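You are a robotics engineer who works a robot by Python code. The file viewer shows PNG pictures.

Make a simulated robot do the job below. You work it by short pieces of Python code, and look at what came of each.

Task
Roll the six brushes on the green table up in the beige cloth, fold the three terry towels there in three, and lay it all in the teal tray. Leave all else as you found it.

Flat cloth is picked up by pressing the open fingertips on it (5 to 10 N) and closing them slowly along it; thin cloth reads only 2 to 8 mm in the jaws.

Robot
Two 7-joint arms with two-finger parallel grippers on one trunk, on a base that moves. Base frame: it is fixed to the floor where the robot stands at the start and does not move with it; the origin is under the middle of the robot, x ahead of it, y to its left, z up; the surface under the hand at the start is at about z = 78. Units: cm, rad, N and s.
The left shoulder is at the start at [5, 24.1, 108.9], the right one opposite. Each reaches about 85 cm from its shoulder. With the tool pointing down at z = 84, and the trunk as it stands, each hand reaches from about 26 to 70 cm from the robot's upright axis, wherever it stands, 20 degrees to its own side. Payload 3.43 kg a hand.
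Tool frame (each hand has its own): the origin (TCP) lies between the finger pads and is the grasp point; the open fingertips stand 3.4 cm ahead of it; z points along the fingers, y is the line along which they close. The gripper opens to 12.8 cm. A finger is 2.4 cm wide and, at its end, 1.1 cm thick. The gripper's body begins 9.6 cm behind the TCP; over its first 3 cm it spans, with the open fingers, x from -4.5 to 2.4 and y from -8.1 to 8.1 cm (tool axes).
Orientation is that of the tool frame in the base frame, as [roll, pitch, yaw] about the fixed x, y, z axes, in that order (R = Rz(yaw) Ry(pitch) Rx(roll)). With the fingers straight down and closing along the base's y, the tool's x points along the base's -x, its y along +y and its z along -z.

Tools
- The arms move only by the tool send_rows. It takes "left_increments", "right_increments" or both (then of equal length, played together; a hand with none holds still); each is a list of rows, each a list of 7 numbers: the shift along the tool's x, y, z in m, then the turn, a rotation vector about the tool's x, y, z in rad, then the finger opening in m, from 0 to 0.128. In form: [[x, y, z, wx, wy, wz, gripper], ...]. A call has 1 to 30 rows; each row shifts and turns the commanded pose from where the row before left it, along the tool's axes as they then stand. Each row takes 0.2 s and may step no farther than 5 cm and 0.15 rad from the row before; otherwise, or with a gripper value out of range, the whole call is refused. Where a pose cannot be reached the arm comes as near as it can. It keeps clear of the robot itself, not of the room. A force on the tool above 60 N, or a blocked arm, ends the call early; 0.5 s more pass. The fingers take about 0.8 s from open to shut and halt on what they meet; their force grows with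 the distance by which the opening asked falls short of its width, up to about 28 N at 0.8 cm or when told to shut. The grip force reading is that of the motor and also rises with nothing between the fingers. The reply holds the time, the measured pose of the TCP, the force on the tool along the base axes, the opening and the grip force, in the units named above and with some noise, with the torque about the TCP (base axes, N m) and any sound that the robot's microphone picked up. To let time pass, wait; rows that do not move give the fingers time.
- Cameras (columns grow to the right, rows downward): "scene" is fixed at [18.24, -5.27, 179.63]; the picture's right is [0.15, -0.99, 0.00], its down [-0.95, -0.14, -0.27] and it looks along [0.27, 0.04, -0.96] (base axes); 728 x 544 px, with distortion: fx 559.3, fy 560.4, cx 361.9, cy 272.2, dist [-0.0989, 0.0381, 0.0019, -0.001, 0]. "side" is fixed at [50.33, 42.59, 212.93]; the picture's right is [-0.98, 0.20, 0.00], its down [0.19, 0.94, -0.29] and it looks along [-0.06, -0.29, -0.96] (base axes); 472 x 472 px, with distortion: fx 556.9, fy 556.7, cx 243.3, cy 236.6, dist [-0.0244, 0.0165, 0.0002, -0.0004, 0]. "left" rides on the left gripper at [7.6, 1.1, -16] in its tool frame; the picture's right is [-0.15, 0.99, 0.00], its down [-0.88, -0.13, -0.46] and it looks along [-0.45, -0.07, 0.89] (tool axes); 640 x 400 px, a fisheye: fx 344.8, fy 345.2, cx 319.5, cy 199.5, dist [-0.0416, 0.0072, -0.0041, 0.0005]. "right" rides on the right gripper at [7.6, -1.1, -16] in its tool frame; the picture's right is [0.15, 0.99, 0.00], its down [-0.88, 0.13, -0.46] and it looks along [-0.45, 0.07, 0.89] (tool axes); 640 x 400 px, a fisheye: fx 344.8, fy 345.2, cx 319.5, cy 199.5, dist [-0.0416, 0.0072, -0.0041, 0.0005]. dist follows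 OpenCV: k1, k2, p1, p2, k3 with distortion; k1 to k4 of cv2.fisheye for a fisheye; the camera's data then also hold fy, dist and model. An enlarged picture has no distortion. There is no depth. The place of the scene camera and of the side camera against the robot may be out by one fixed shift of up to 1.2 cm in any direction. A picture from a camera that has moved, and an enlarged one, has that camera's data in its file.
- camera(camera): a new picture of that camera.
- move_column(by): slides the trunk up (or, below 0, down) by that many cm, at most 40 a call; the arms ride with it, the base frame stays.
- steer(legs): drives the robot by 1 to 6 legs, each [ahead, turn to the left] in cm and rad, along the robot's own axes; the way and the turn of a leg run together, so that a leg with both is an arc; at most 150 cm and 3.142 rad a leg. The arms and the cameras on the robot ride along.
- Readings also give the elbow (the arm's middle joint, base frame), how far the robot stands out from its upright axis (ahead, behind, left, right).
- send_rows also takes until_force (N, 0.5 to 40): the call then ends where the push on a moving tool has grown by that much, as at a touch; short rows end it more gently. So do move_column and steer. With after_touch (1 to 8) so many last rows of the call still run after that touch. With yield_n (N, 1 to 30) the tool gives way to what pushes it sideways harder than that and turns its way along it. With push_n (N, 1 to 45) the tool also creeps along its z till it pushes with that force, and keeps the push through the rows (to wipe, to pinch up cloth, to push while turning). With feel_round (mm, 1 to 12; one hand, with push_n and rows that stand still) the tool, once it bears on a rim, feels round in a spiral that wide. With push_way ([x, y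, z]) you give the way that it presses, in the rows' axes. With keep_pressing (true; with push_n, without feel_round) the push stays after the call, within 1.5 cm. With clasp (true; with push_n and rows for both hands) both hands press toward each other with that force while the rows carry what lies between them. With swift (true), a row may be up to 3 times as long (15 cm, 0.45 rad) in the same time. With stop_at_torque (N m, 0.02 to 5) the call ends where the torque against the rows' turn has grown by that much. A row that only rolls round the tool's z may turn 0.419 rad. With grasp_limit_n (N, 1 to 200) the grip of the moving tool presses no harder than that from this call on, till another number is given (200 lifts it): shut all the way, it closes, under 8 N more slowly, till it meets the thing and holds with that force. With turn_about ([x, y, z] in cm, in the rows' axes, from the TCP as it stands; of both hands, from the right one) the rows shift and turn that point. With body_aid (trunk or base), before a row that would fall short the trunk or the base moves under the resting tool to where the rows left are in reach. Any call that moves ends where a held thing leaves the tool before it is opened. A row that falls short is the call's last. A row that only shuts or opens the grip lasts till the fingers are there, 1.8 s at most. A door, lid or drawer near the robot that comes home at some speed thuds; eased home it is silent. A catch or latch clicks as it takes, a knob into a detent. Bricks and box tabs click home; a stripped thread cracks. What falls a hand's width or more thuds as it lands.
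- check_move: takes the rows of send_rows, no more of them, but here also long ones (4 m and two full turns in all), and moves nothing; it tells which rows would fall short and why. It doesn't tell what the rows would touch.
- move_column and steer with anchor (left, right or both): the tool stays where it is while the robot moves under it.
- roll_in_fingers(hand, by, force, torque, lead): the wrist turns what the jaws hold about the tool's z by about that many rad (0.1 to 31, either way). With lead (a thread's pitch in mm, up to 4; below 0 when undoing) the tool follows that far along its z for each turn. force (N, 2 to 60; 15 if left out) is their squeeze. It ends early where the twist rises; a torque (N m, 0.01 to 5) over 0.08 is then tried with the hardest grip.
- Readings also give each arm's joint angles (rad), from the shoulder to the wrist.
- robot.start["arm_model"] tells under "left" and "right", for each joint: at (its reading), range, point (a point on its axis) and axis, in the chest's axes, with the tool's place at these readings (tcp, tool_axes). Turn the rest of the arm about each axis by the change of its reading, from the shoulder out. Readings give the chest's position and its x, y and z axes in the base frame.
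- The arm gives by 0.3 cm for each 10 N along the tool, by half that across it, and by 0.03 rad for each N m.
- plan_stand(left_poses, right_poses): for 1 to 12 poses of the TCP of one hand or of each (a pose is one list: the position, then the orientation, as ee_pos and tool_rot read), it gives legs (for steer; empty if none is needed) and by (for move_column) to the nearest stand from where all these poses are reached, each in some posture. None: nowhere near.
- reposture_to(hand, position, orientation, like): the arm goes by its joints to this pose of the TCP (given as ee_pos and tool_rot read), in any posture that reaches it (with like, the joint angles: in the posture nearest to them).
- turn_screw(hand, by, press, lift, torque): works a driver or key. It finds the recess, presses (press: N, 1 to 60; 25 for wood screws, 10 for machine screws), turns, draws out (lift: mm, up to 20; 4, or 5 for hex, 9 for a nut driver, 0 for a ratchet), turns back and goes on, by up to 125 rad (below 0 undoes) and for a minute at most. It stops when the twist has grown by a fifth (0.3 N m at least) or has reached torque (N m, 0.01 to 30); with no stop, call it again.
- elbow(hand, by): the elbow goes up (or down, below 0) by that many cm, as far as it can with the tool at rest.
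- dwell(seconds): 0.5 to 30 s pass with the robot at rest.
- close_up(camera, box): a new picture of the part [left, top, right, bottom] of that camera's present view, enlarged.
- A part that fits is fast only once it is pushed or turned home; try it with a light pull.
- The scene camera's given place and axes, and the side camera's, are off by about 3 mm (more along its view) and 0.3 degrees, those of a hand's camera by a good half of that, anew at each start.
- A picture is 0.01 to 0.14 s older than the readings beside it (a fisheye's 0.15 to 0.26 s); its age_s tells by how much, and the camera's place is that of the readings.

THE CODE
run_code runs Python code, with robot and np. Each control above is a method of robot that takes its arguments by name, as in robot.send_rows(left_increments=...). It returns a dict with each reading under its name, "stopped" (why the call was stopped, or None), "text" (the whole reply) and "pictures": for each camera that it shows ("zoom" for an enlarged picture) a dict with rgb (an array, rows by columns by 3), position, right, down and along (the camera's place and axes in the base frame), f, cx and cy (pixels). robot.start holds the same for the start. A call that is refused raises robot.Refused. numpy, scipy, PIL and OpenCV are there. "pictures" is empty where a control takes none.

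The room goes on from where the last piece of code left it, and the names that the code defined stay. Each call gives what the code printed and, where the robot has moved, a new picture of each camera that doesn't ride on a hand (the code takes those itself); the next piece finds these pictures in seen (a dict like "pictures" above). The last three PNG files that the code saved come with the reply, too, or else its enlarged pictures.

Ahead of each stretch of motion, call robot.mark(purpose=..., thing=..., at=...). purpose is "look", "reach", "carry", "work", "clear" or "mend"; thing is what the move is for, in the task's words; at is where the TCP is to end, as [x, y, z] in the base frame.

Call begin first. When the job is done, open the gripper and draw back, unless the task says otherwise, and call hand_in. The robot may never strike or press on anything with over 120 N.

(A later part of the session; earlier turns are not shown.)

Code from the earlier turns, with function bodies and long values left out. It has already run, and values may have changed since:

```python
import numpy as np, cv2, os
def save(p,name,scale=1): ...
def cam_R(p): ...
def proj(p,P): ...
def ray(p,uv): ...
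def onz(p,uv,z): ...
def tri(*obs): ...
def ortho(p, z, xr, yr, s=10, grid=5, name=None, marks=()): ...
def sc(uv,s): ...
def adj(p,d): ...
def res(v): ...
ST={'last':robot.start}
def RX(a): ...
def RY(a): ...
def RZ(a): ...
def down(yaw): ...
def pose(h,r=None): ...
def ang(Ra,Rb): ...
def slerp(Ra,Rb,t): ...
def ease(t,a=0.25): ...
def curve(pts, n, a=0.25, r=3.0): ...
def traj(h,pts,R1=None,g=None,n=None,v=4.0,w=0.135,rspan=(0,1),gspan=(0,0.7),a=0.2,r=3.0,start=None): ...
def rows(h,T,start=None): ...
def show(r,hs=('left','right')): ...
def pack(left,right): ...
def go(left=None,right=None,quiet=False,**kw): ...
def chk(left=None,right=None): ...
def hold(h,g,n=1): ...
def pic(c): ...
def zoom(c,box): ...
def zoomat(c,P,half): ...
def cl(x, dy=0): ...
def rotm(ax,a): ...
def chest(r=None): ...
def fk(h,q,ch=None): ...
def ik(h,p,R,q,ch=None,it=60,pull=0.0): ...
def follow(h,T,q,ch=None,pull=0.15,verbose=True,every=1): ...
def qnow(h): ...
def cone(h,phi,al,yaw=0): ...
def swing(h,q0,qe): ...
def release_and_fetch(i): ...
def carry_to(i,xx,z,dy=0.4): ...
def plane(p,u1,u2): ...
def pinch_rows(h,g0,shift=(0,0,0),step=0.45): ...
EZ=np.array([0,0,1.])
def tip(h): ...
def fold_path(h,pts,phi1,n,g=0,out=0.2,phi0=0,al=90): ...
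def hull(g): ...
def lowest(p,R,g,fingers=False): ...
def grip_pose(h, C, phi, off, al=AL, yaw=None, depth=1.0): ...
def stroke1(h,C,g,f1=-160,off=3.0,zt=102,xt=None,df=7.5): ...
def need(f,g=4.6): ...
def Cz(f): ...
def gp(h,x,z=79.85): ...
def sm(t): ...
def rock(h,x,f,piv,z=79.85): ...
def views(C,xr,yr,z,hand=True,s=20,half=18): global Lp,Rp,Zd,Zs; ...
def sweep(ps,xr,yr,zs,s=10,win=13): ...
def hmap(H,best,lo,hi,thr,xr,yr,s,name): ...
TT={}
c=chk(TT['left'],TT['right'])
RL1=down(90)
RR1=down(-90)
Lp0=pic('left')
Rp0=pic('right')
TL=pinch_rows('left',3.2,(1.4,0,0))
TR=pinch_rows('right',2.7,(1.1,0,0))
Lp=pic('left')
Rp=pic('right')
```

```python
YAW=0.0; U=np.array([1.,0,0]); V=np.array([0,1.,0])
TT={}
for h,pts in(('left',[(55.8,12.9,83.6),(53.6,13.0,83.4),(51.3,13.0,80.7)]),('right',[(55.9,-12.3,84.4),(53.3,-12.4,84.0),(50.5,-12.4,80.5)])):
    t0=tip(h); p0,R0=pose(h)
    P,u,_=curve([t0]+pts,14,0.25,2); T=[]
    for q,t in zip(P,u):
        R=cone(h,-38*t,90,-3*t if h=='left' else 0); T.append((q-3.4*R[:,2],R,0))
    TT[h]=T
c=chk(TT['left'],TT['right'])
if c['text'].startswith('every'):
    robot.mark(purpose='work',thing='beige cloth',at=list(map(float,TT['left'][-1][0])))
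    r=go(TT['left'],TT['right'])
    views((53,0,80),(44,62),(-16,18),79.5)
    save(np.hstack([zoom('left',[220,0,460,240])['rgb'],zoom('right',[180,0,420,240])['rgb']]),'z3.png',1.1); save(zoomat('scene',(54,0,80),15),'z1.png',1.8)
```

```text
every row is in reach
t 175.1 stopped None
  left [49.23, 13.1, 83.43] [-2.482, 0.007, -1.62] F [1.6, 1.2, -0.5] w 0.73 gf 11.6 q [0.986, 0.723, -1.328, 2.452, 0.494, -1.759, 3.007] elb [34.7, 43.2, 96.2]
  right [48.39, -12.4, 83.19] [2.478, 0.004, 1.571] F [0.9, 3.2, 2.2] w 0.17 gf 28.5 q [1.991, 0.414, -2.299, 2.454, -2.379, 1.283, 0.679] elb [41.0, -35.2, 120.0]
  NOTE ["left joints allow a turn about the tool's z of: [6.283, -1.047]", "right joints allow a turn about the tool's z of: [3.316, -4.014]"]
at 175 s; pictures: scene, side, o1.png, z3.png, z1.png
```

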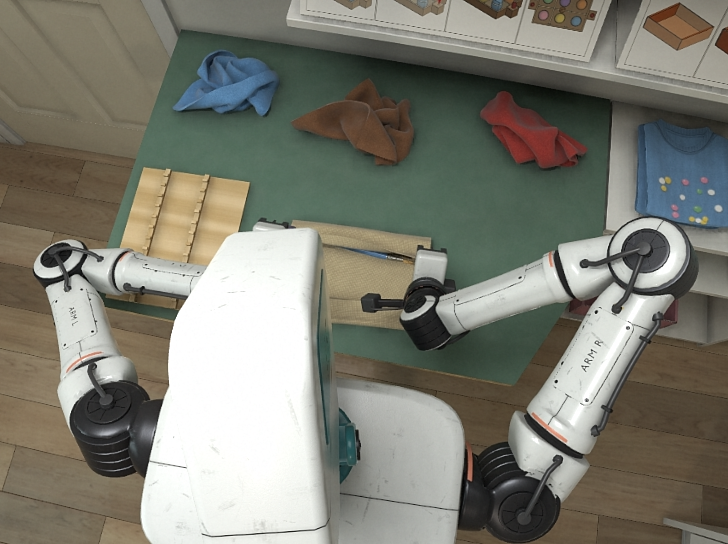

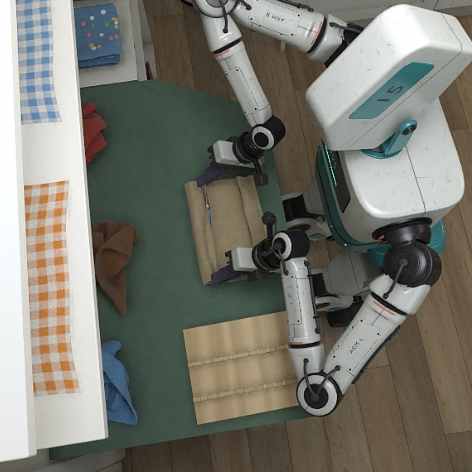

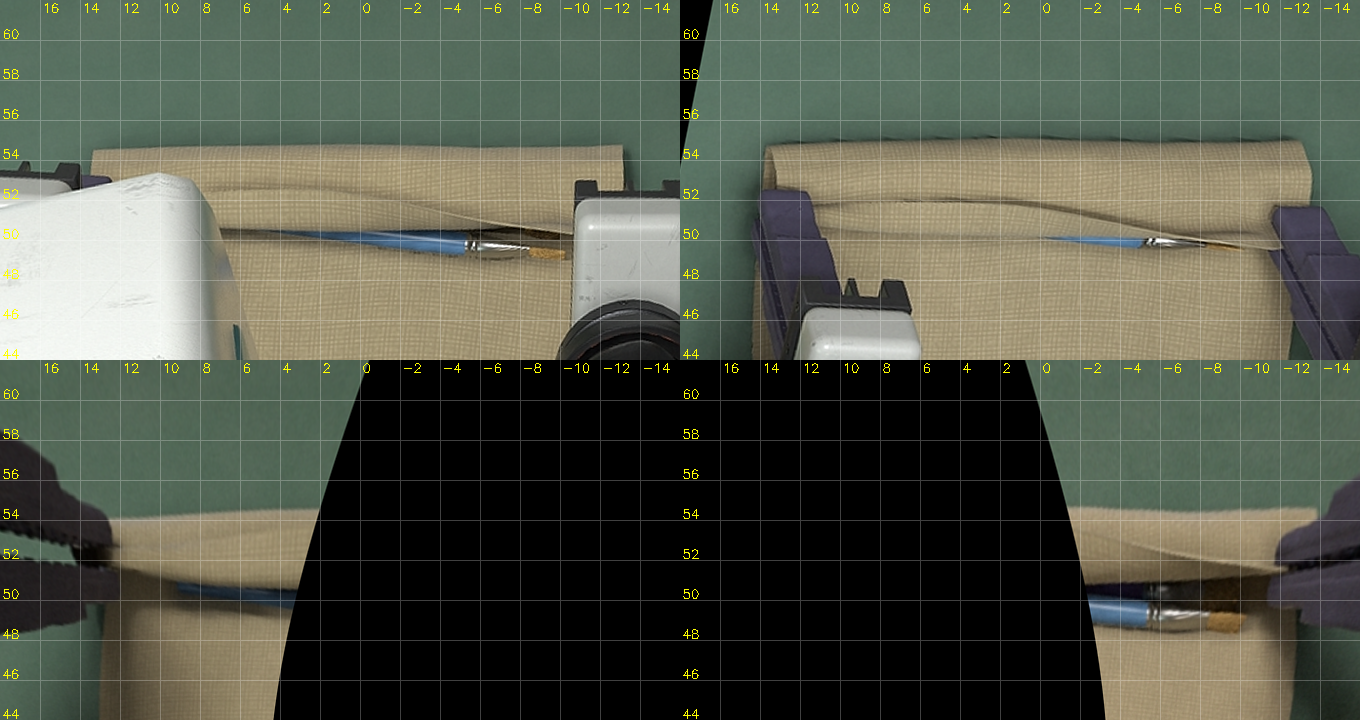

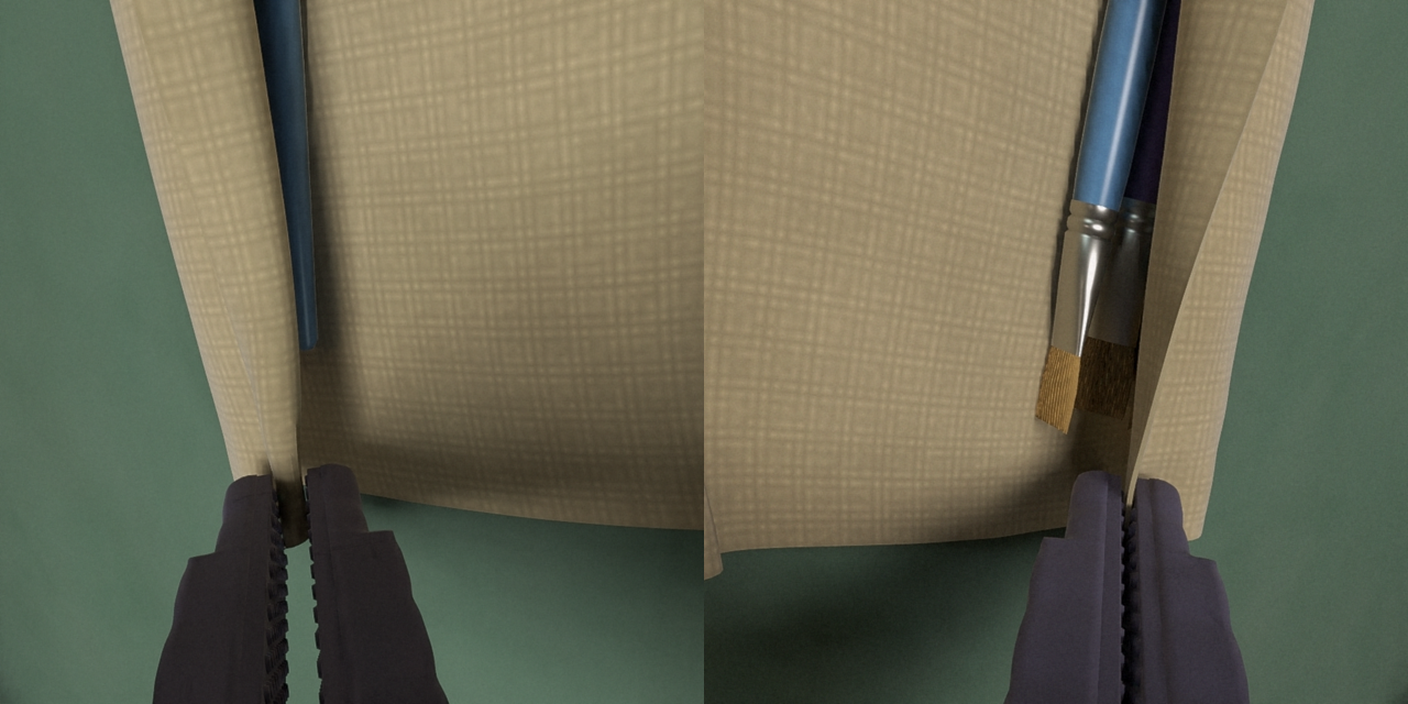

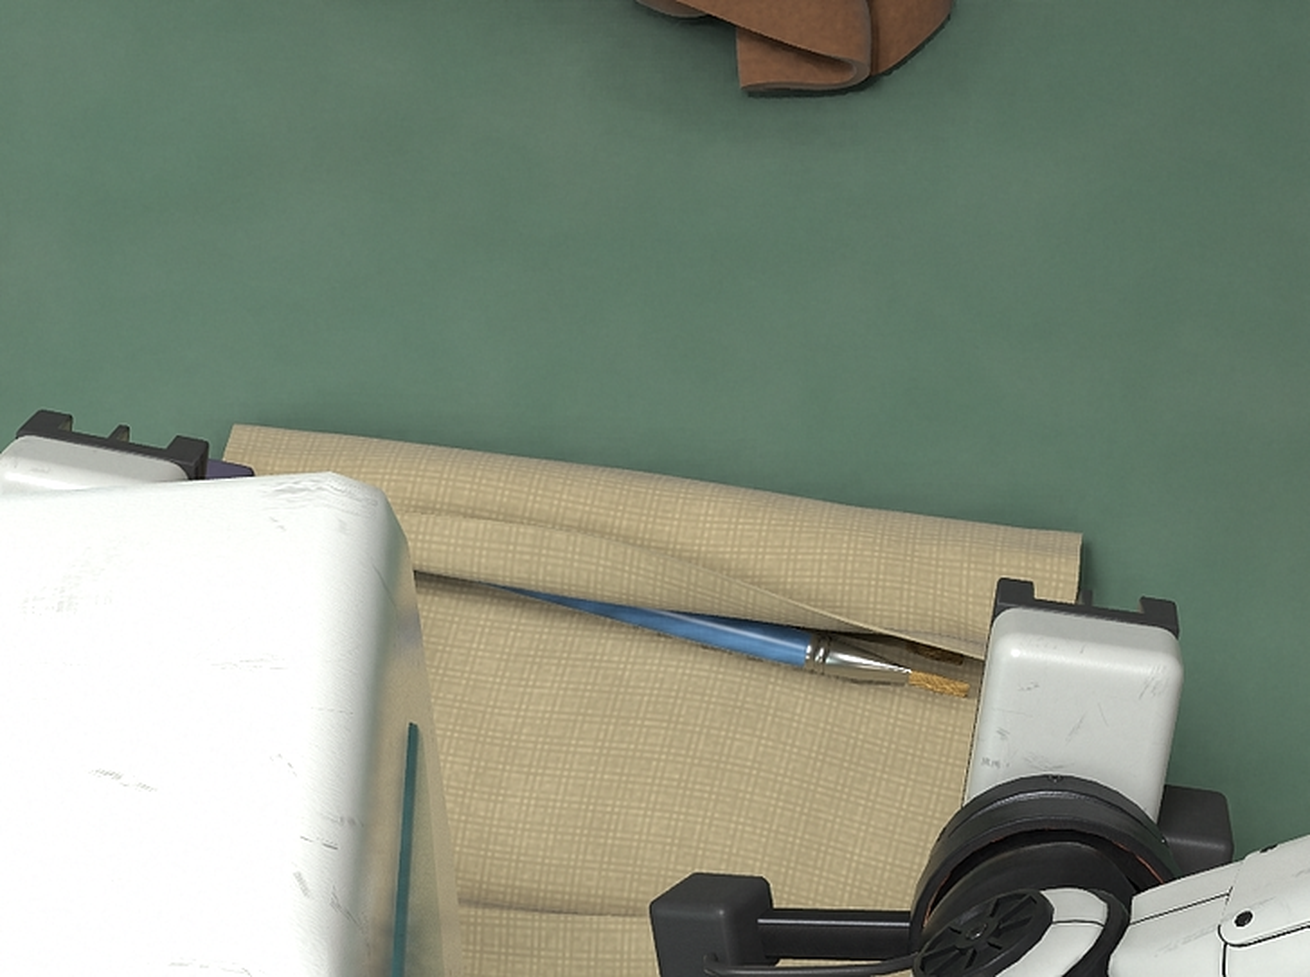

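```python
TT={}
for h,P,Rn in(('left',(40,13.0,87.5),down(75)),('right',(40,-11.0,87.5),down(-90))):
    p,R=pose(h); T=[(p,R,3.0)]*4
    T+=traj(h,[p-R[:,2]*1.5+[0.5,0,4],P],Rn,3.0,start=(p,R,3.0),n=10,r=3,rspan=(0.05,0.7)); TT[h]=T
c=chk(TT['left'],TT['right'])
if c['text'].startswith('every'):
    robot.mark(purpose='reach',thing='beige cloth',at=[38,13.0,81.6])
    r=go(TT['left'],TT['right'])
    views((46,0,80),(32,58),(-16,18),78.5)
    save(np.hstack([zoom('left',[100,0,420,240])['rgb'],zoom('right',[220,0,540,240])['rgb']]),'z3.png',1.1); save(zoomat('side',(53,0,80),15),'z1.png',1.8)
```

```text
every row is in reach
t 178.7 stopped None
  left [39.92, 13.02, 87.47] [-3.138, 0.0, -1.838] F [0.0, 0.7, 1.3] w 3.01 gf 0.1 q [1.377, 0.693, -1.299, 2.313, 1.555, -1.78, 2.902] elb [38.7, 42.4, 104.9]
  right [39.95, -10.94, 87.47] [3.135, -0.002, 1.573] F [-1.9, 1.0, 0.9] w 2.97 gf 0.1 q [2.152, 0.527, -2.077, 2.283, -1.295, 1.121, -0.009] elb [37.6, -38.2, 123.6]
  NOTE ["left joints allow a turn about the tool's z of: [5.76, 0.0]", "right joints allow a turn about the tool's z of: [3.491, -2.967]"]
at 179 s; pictures: scene, side, o1.png, z3.png, z1.png
```

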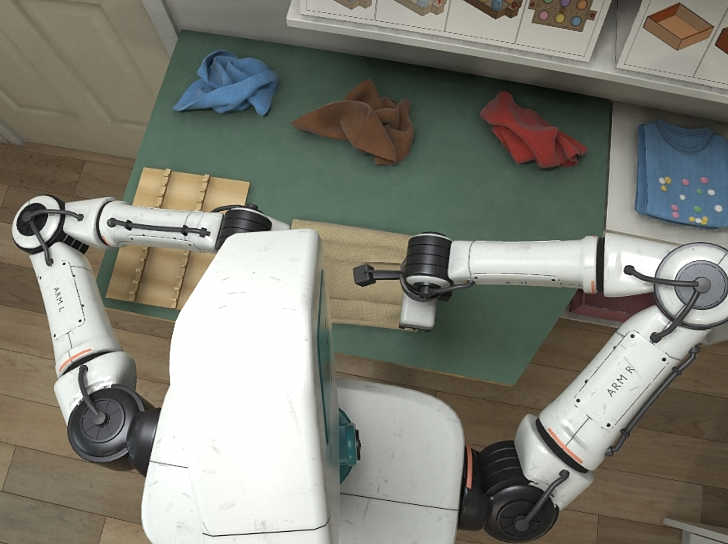

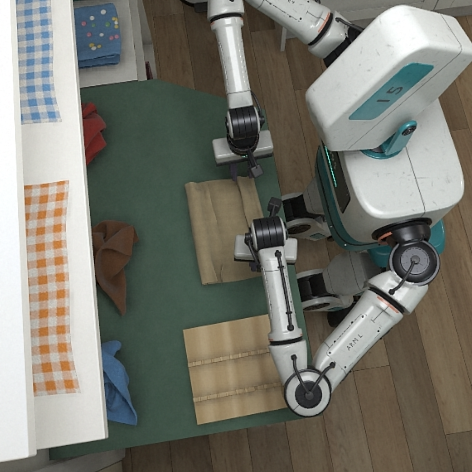

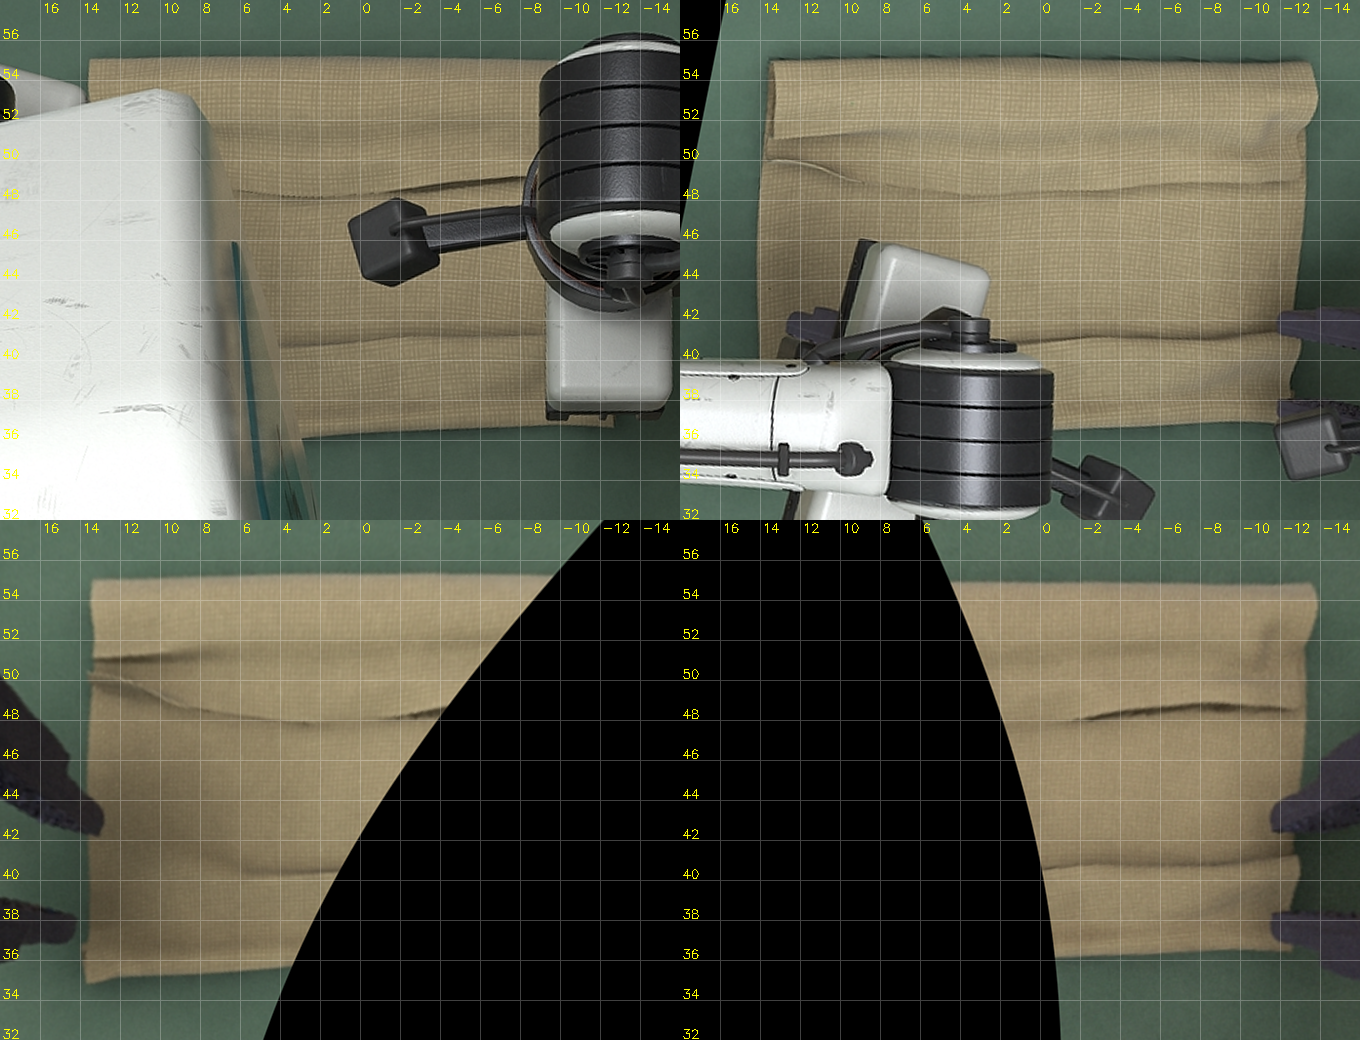

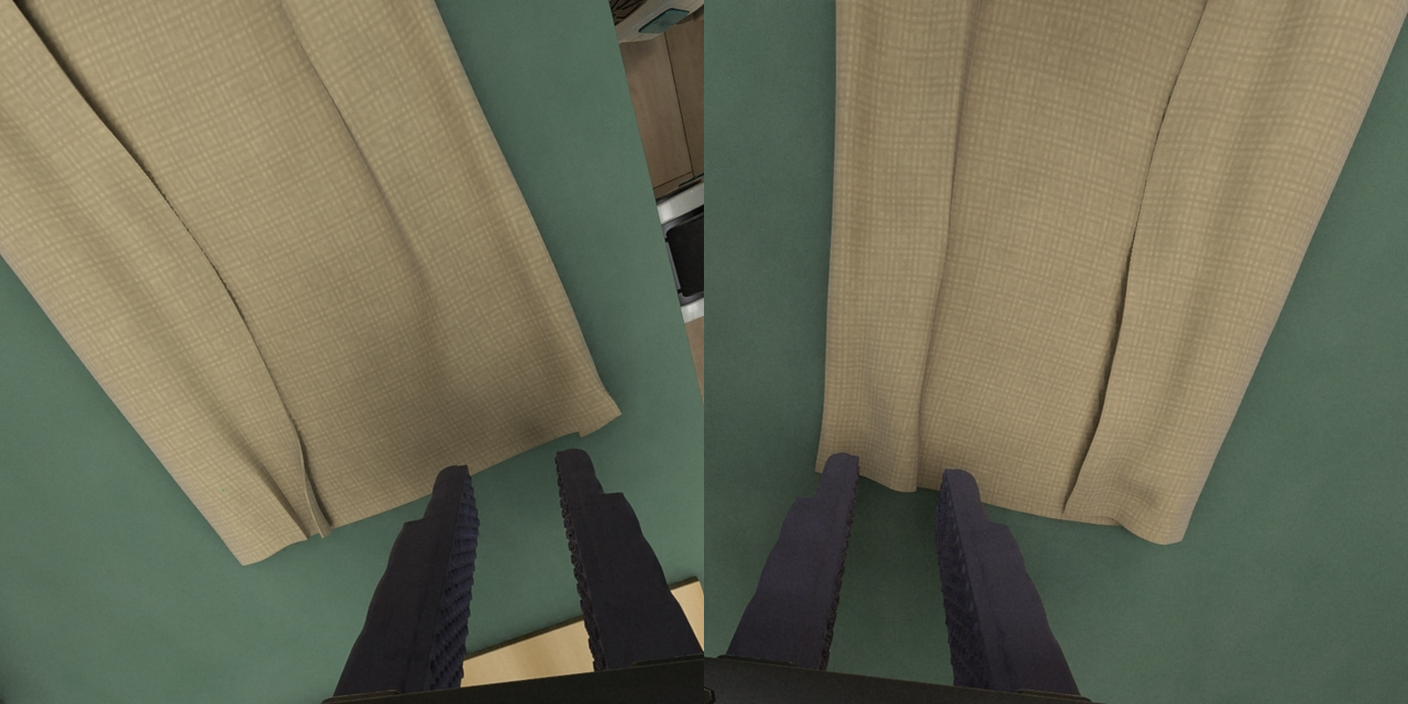

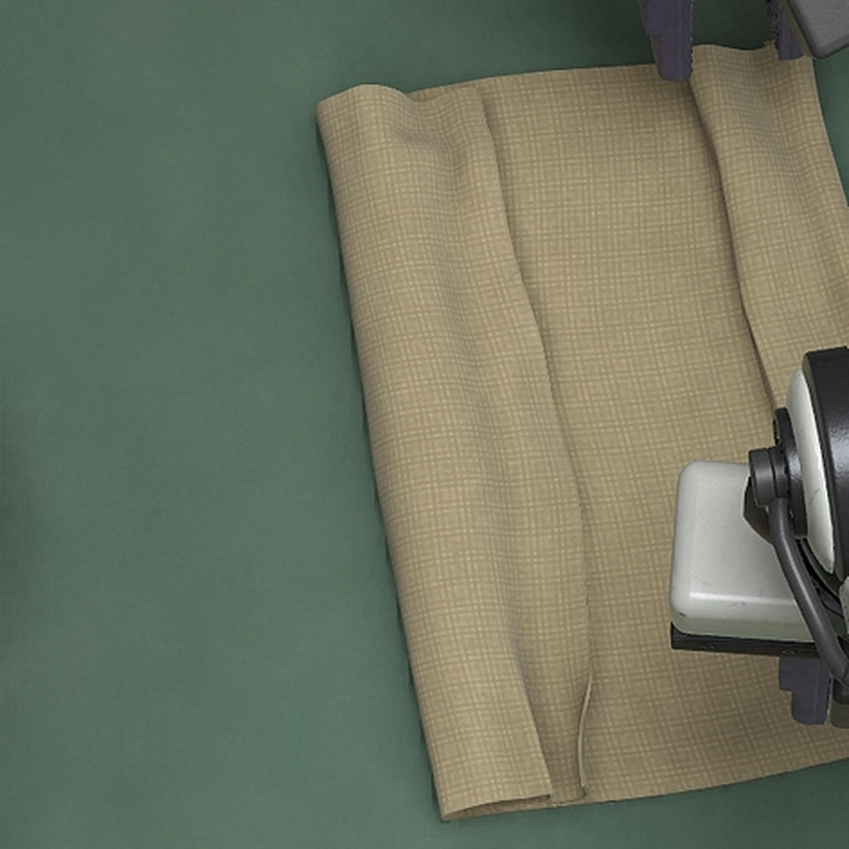

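```python
S=pic('scene'); D=pic('side')
save(S,'s.png',1.5)
views((45,0,79),(30,62),(-18,18),79.0,s=18,half=22)
save(np.vstack([Lp['rgb'],Rp['rgb']]),'h.png',1.5)
show(ST['last'])
```

```text
t 178.7 stopped None
  left [39.92, 13.02, 87.47] [-3.138, 0.0, -1.838] F [0.0, 0.7, 1.3] w 3.01 gf 0.1 q [1.377, 0.693, -1.299, 2.313, 1.555, -1.78, 2.902] elb [38.7, 42.4, 104.9]
  right [39.95, -10.94, 87.47] [3.135, -0.002, 1.573] F [-1.9, 1.0, 0.9] w 2.97 gf 0.1 q [2.152, 0.527, -2.077, 2.283, -1.295, 1.121, -0.009] elb [37.6, -38.2, 123.6]
  NOTE ["left joints allow a turn about the tool's z of: [5.76, 0.0]", "right joints allow a turn about the tool's z of: [3.491, -2.967]"]
at 179 s; pictures: s.png, o1.png, h.png
```

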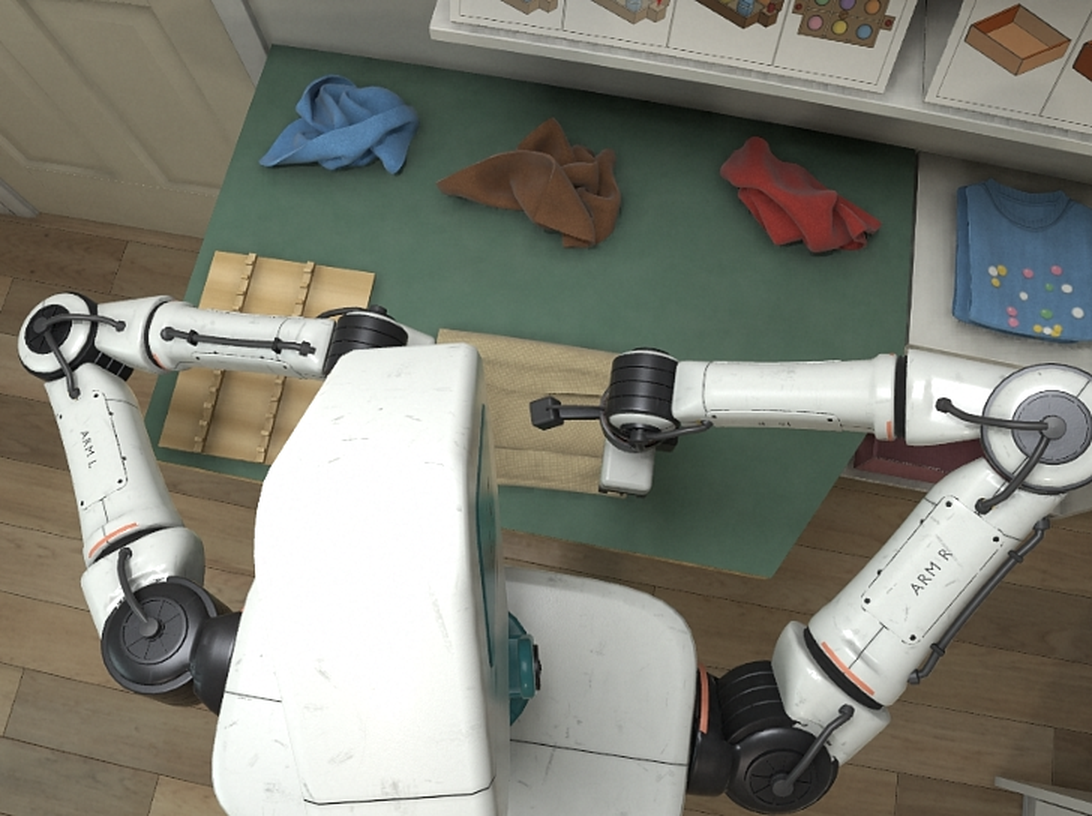

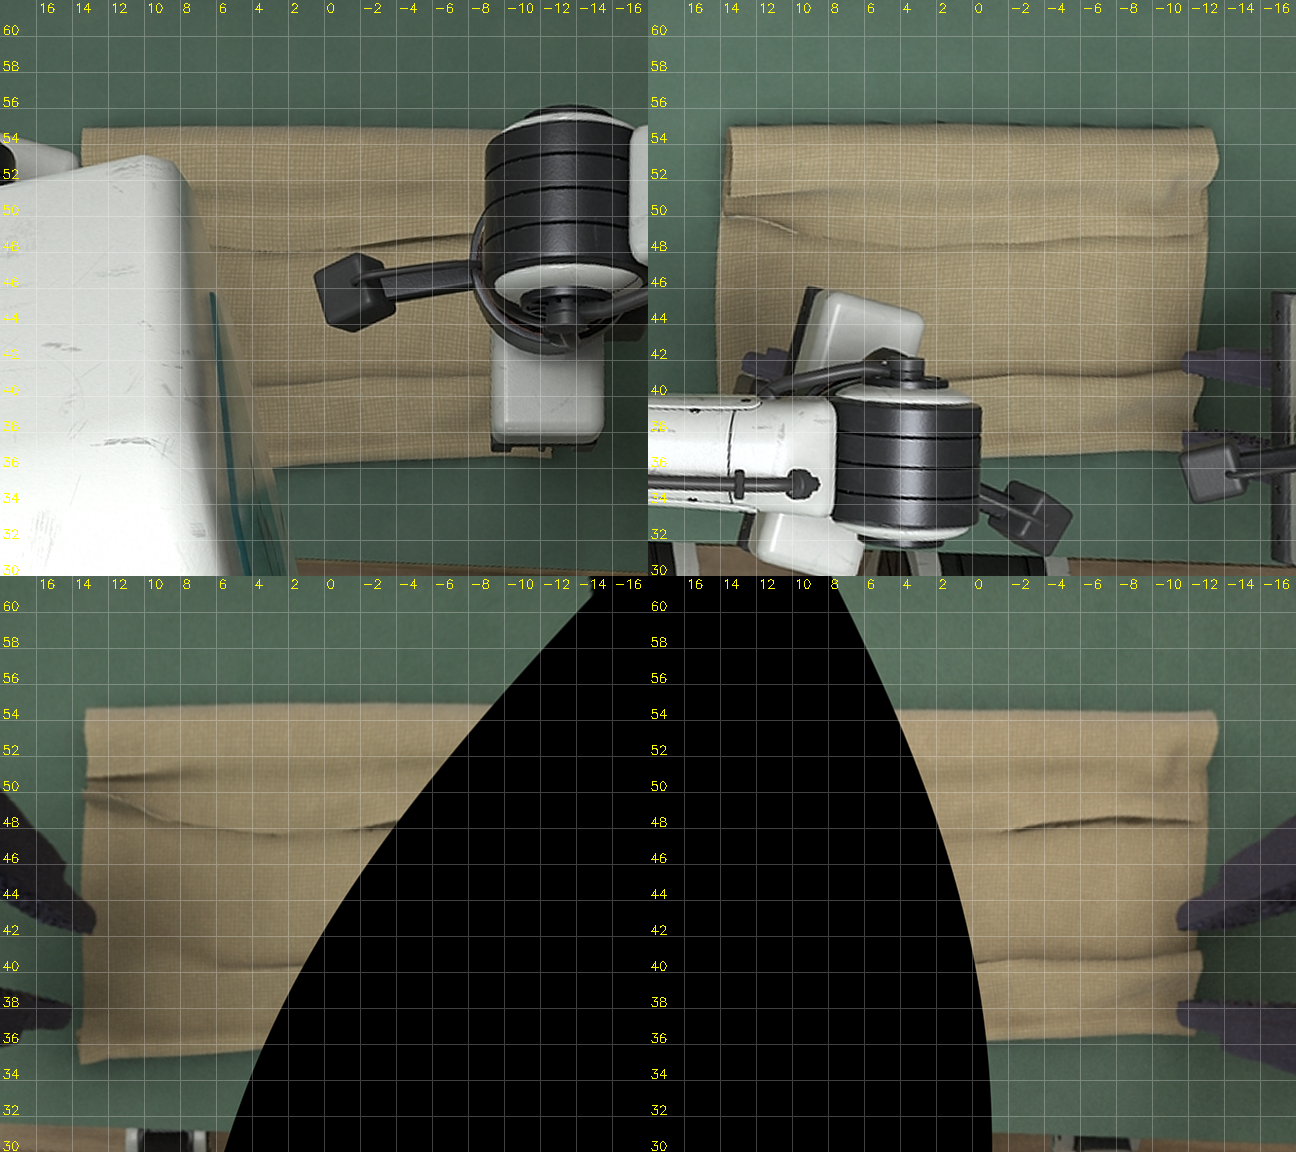

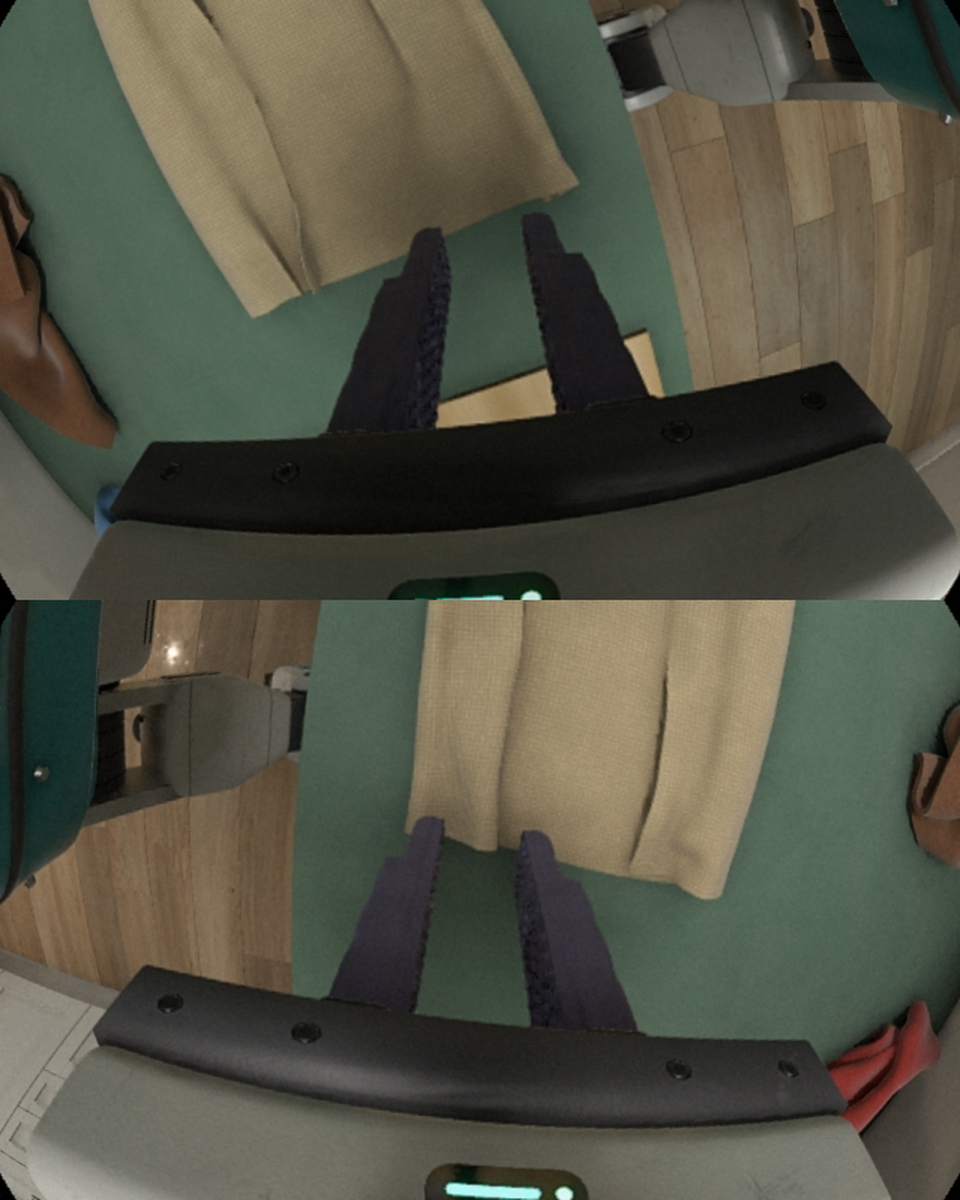

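```python
for yaw in (75,68,60):
    print('yaw',yaw)
    TL=traj('left',[(36.7,12.3,84.5),(36.7,12.3,81.8)],down(yaw),3.2,n=8)
    q,w=follow('left',TL,qnow('left'),every=7)
    chk(left=TL)
TR=traj('right',[(38.0,-11.0,84.5),(38.0,-11.0,81.8)],down(-90),3.0,n=8)
chk(right=TR)
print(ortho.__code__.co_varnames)
Lp=pic('left');Rp=pic('right')
a=ortho(Lp,78.3,(32,52),(4,18),s=40,grid=1); b=ortho(Rp,78.3,(32,52),(-17,-3),s=40,grid=1)
save(np.hstack([a,b]),'o2.png')
```

```text
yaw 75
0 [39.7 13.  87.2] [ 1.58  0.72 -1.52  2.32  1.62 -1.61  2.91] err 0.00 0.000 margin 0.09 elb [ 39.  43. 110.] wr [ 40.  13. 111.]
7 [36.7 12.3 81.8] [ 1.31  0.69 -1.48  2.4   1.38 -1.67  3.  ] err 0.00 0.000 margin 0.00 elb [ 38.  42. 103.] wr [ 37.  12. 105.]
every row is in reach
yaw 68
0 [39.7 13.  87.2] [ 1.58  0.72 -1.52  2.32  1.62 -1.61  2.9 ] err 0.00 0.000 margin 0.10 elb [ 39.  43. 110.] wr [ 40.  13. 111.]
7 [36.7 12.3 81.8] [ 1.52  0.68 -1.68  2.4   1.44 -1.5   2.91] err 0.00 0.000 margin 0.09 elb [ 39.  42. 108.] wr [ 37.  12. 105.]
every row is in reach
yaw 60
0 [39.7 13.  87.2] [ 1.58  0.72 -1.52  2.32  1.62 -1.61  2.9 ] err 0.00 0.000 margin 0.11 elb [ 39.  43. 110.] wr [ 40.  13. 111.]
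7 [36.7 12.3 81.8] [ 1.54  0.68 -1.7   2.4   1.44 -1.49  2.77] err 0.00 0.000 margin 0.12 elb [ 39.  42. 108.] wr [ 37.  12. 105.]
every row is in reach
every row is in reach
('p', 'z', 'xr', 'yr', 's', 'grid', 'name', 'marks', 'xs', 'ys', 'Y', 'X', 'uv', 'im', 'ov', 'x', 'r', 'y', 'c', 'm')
at 179 s; pictures: scene, side, o2.png
```

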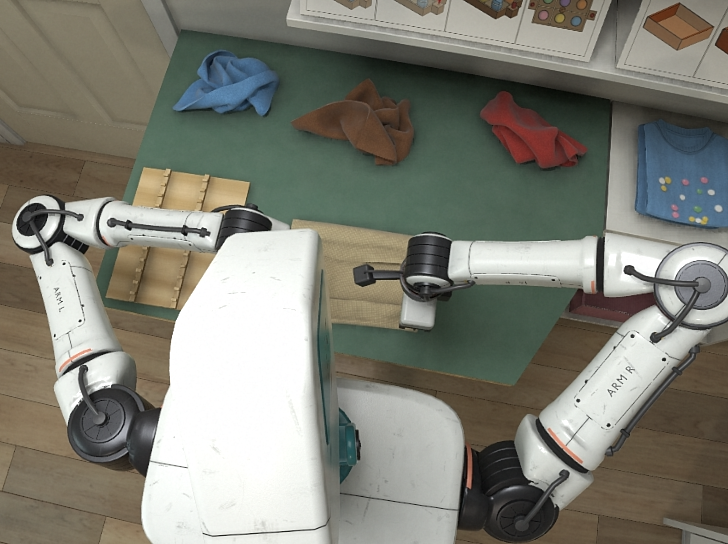

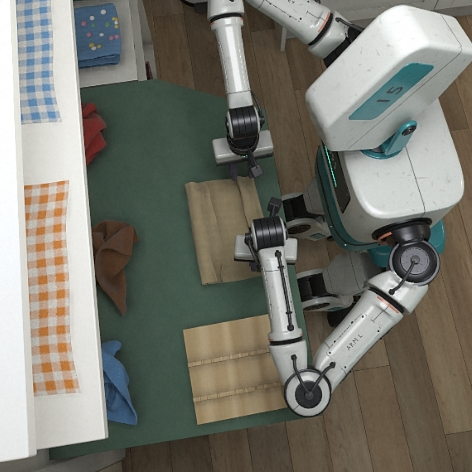

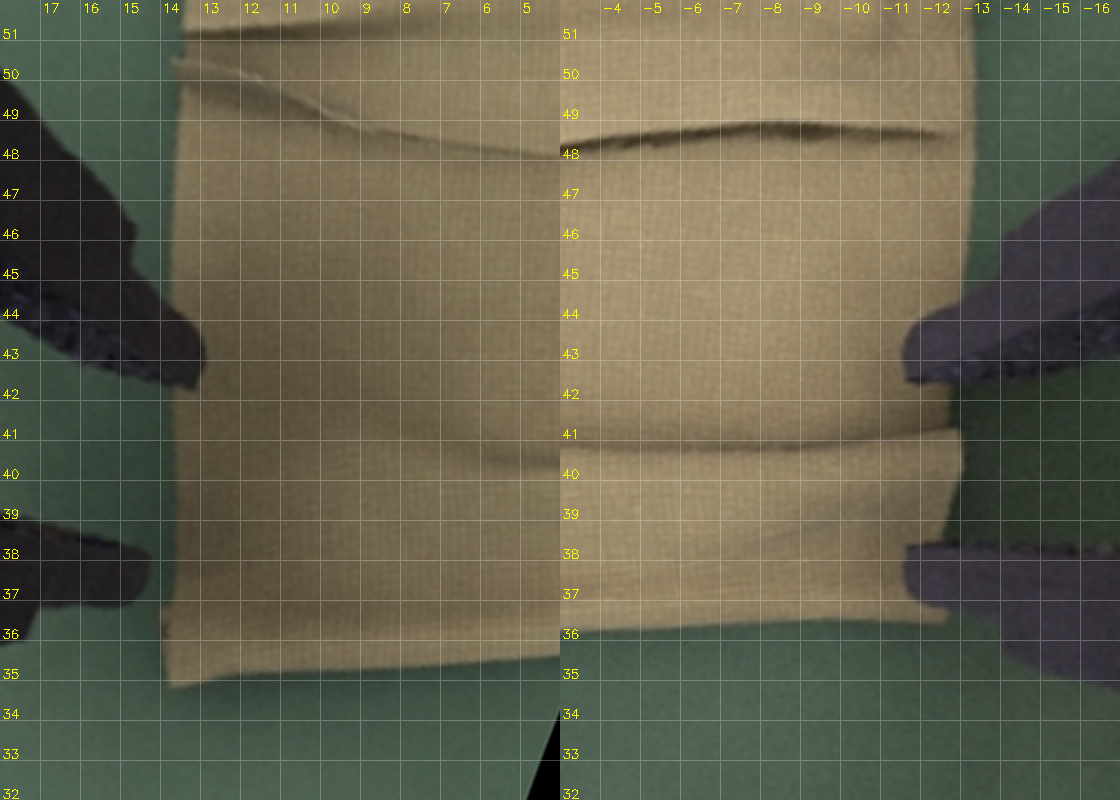

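```python
robot.mark(purpose='reach',thing='beige cloth (near corners)',at=[36.3,12.2,81.7])
TL=traj('left',[(36.3,12.2,84.5),(36.3,12.2,81.85)],down(69),2.8,n=8)
TR=traj('right',[(37.7,-11.0,84.5),(37.7,-11.0,81.85)],down(-90),2.8,n=8)
r=chk(TL,TR)
if r['text'].startswith('every'):
    go(TL,TR)
    go(hold('left',2.8,3),hold('right',2.8,3),push_n=7)
    go(pinch_rows('left',2.8,(0.8,-0.2,0)),pinch_rows('right',2.8,(0.9,0,0)),push_n=7)
    Lp=pic('left');Rp=pic('right')
    save(np.vstack([Lp['rgb'],Rp['rgb']]),'h.png',1.5)
```

```text
every row is in reach
t 180.5 stopped None
  left [36.3, 12.16, 81.82] [3.14, -0.003, -1.929] F [1.6, -0.4, 2.0] w 2.73 gf 0.0 q [1.246, 0.677, -1.428, 2.407, 1.356, -1.71, 2.908] elb [38.1, 42.0, 101.6]
  right [37.68, -11.02, 81.91] [-3.138, 0.002, 1.564] F [-2.7, 0.5, 3.2] w 2.97 gf 0.0 q [2.047, 0.461, -2.185, 2.34, -1.503, 1.007, 0.162] elb [39.8, -36.4, 121.4]
  NOTE ["left joints allow a turn about the tool's z of: [5.934, -0.175]", "right joints allow a turn about the tool's z of: [2.967, -3.142]"]
t 181.5 stopped None
  left [36.29, 12.16, 81.62] [3.142, -0.003, -1.929] F [1.2, -0.1, 5.7] w 2.69 gf 0.1 q [1.243, 0.679, -1.433, 2.405, 1.347, -1.707, 2.906] elb [38.1, 42.0, 101.5]
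  right [37.66, -11.02, 81.65] [-3.138, 0.0, 1.564] F [-1.3, 1.2, 2.2] w 2.97 gf 0.0 q [2.04, 0.457, -2.19, 2.339, -1.513, 1.004, 0.168] elb [39.9, -36.4, 121.3]
  NOTE ["left joints allow a turn about the tool's z of: [5.934, -0.175]", "right joints allow a turn about the tool's z of: [2.793, -3.142]"]
t 182.9 stopped None
  left [37.01, 11.92, 81.66] [-3.14, -0.009, -1.936] F [-0.3, -1.5, 6.3] w 0.7 gf 5.3 q [1.244, 0.675, -1.426, 2.381, 1.349, -1.702, 2.876] elb [38.1, 41.9, 101.5]
  right [38.44, -11.01, 81.54] [-3.135, -0.002, 1.564] F [-2.3, 1.8, 6.1] w 0.73 gf 6.0 q [2.032, 0.464, -2.19, 2.311, -1.503, 1.007, 0.131] elb [40.0, -36.5, 121.0]
  NOTE ["left joints allow a turn about the tool's z of: [5.934, -0.175]", "right joints allow a turn about the tool's z of: [2.967, -3.142]"]
at 183 s; pictures: scene, side, h.png
```

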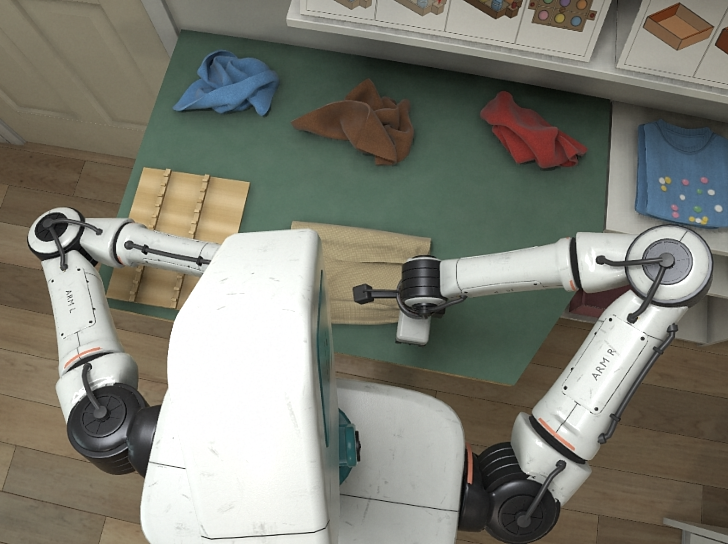

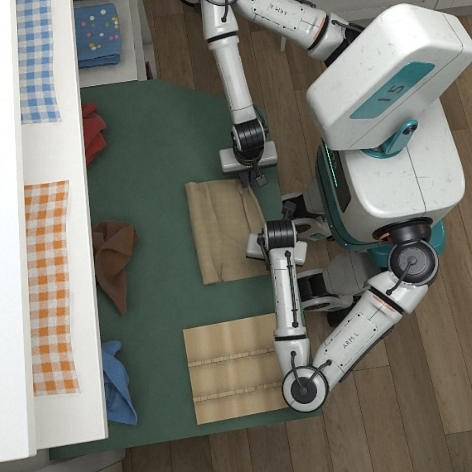

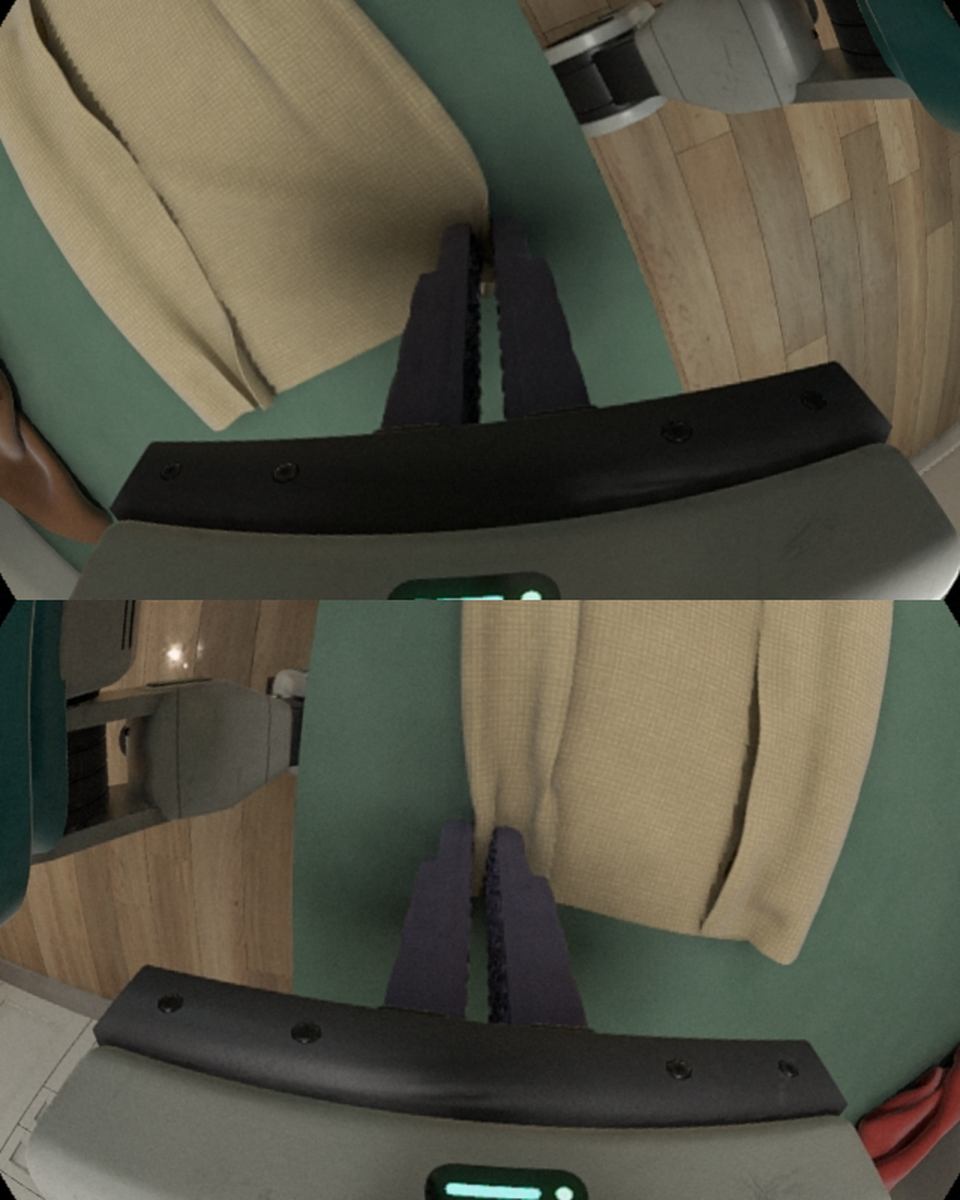

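```python
robot.mark(purpose='work',thing='beige cloth (roll it round the brushes)',at=[46.8,12.1,92.1])
TL=traj('left',[(38.3,12.0,85.5),(42.0,12.1,90.0),(46.8,12.1,92.1)],down(80),0,n=11,r=4)
TR=traj('right',[(39.3,-11.0,85.5),(42.5,-11.1,90.0),(47.0,-11.1,92.1)],down(-90),0,n=11,r=4)
r=chk(TL,TR)
if r['text'].startswith('every'):
    go(TL,TR)
    Lp=pic('left');Rp=pic('right')
    save(np.vstack([Lp['rgb'],Rp['rgb']]),'h.png',1.5)
    Zs=zoomat('scene',(50,0,80),20); Zd=zoomat('side',(50,0,80),20)
    save(Zs,'zs.png',1); save(Zd,'zd.png',1)
```

```text
every row is in reach
t 185.4 stopped None
  left [46.86, 12.14, 91.98] [-3.142, 0.002, -1.747] F [1.5, 0.8, -1.2] w 0.66 gf 4.8 q [1.58, 0.632, -1.367, 2.032, 1.669, -1.758, 2.803] elb [40.1, 40.8, 109.9]
  right [47.14, -11.1, 91.88] [-3.138, 0.0, 1.573] F [-1.1, 1.3, 0.1] w 0.73 gf 6.2 q [2.155, 0.532, -2.025, 2.004, -1.154, 1.265, -0.283] elb [37.5, -38.3, 123.8]
  NOTE ["left joints allow a turn about the tool's z of: [5.76, -0.175]", "right joints allow a turn about the tool's z of: [3.665, -2.793]"]
at 186 s; pictures: scene, side, h.png, zs.png, zd.png
```

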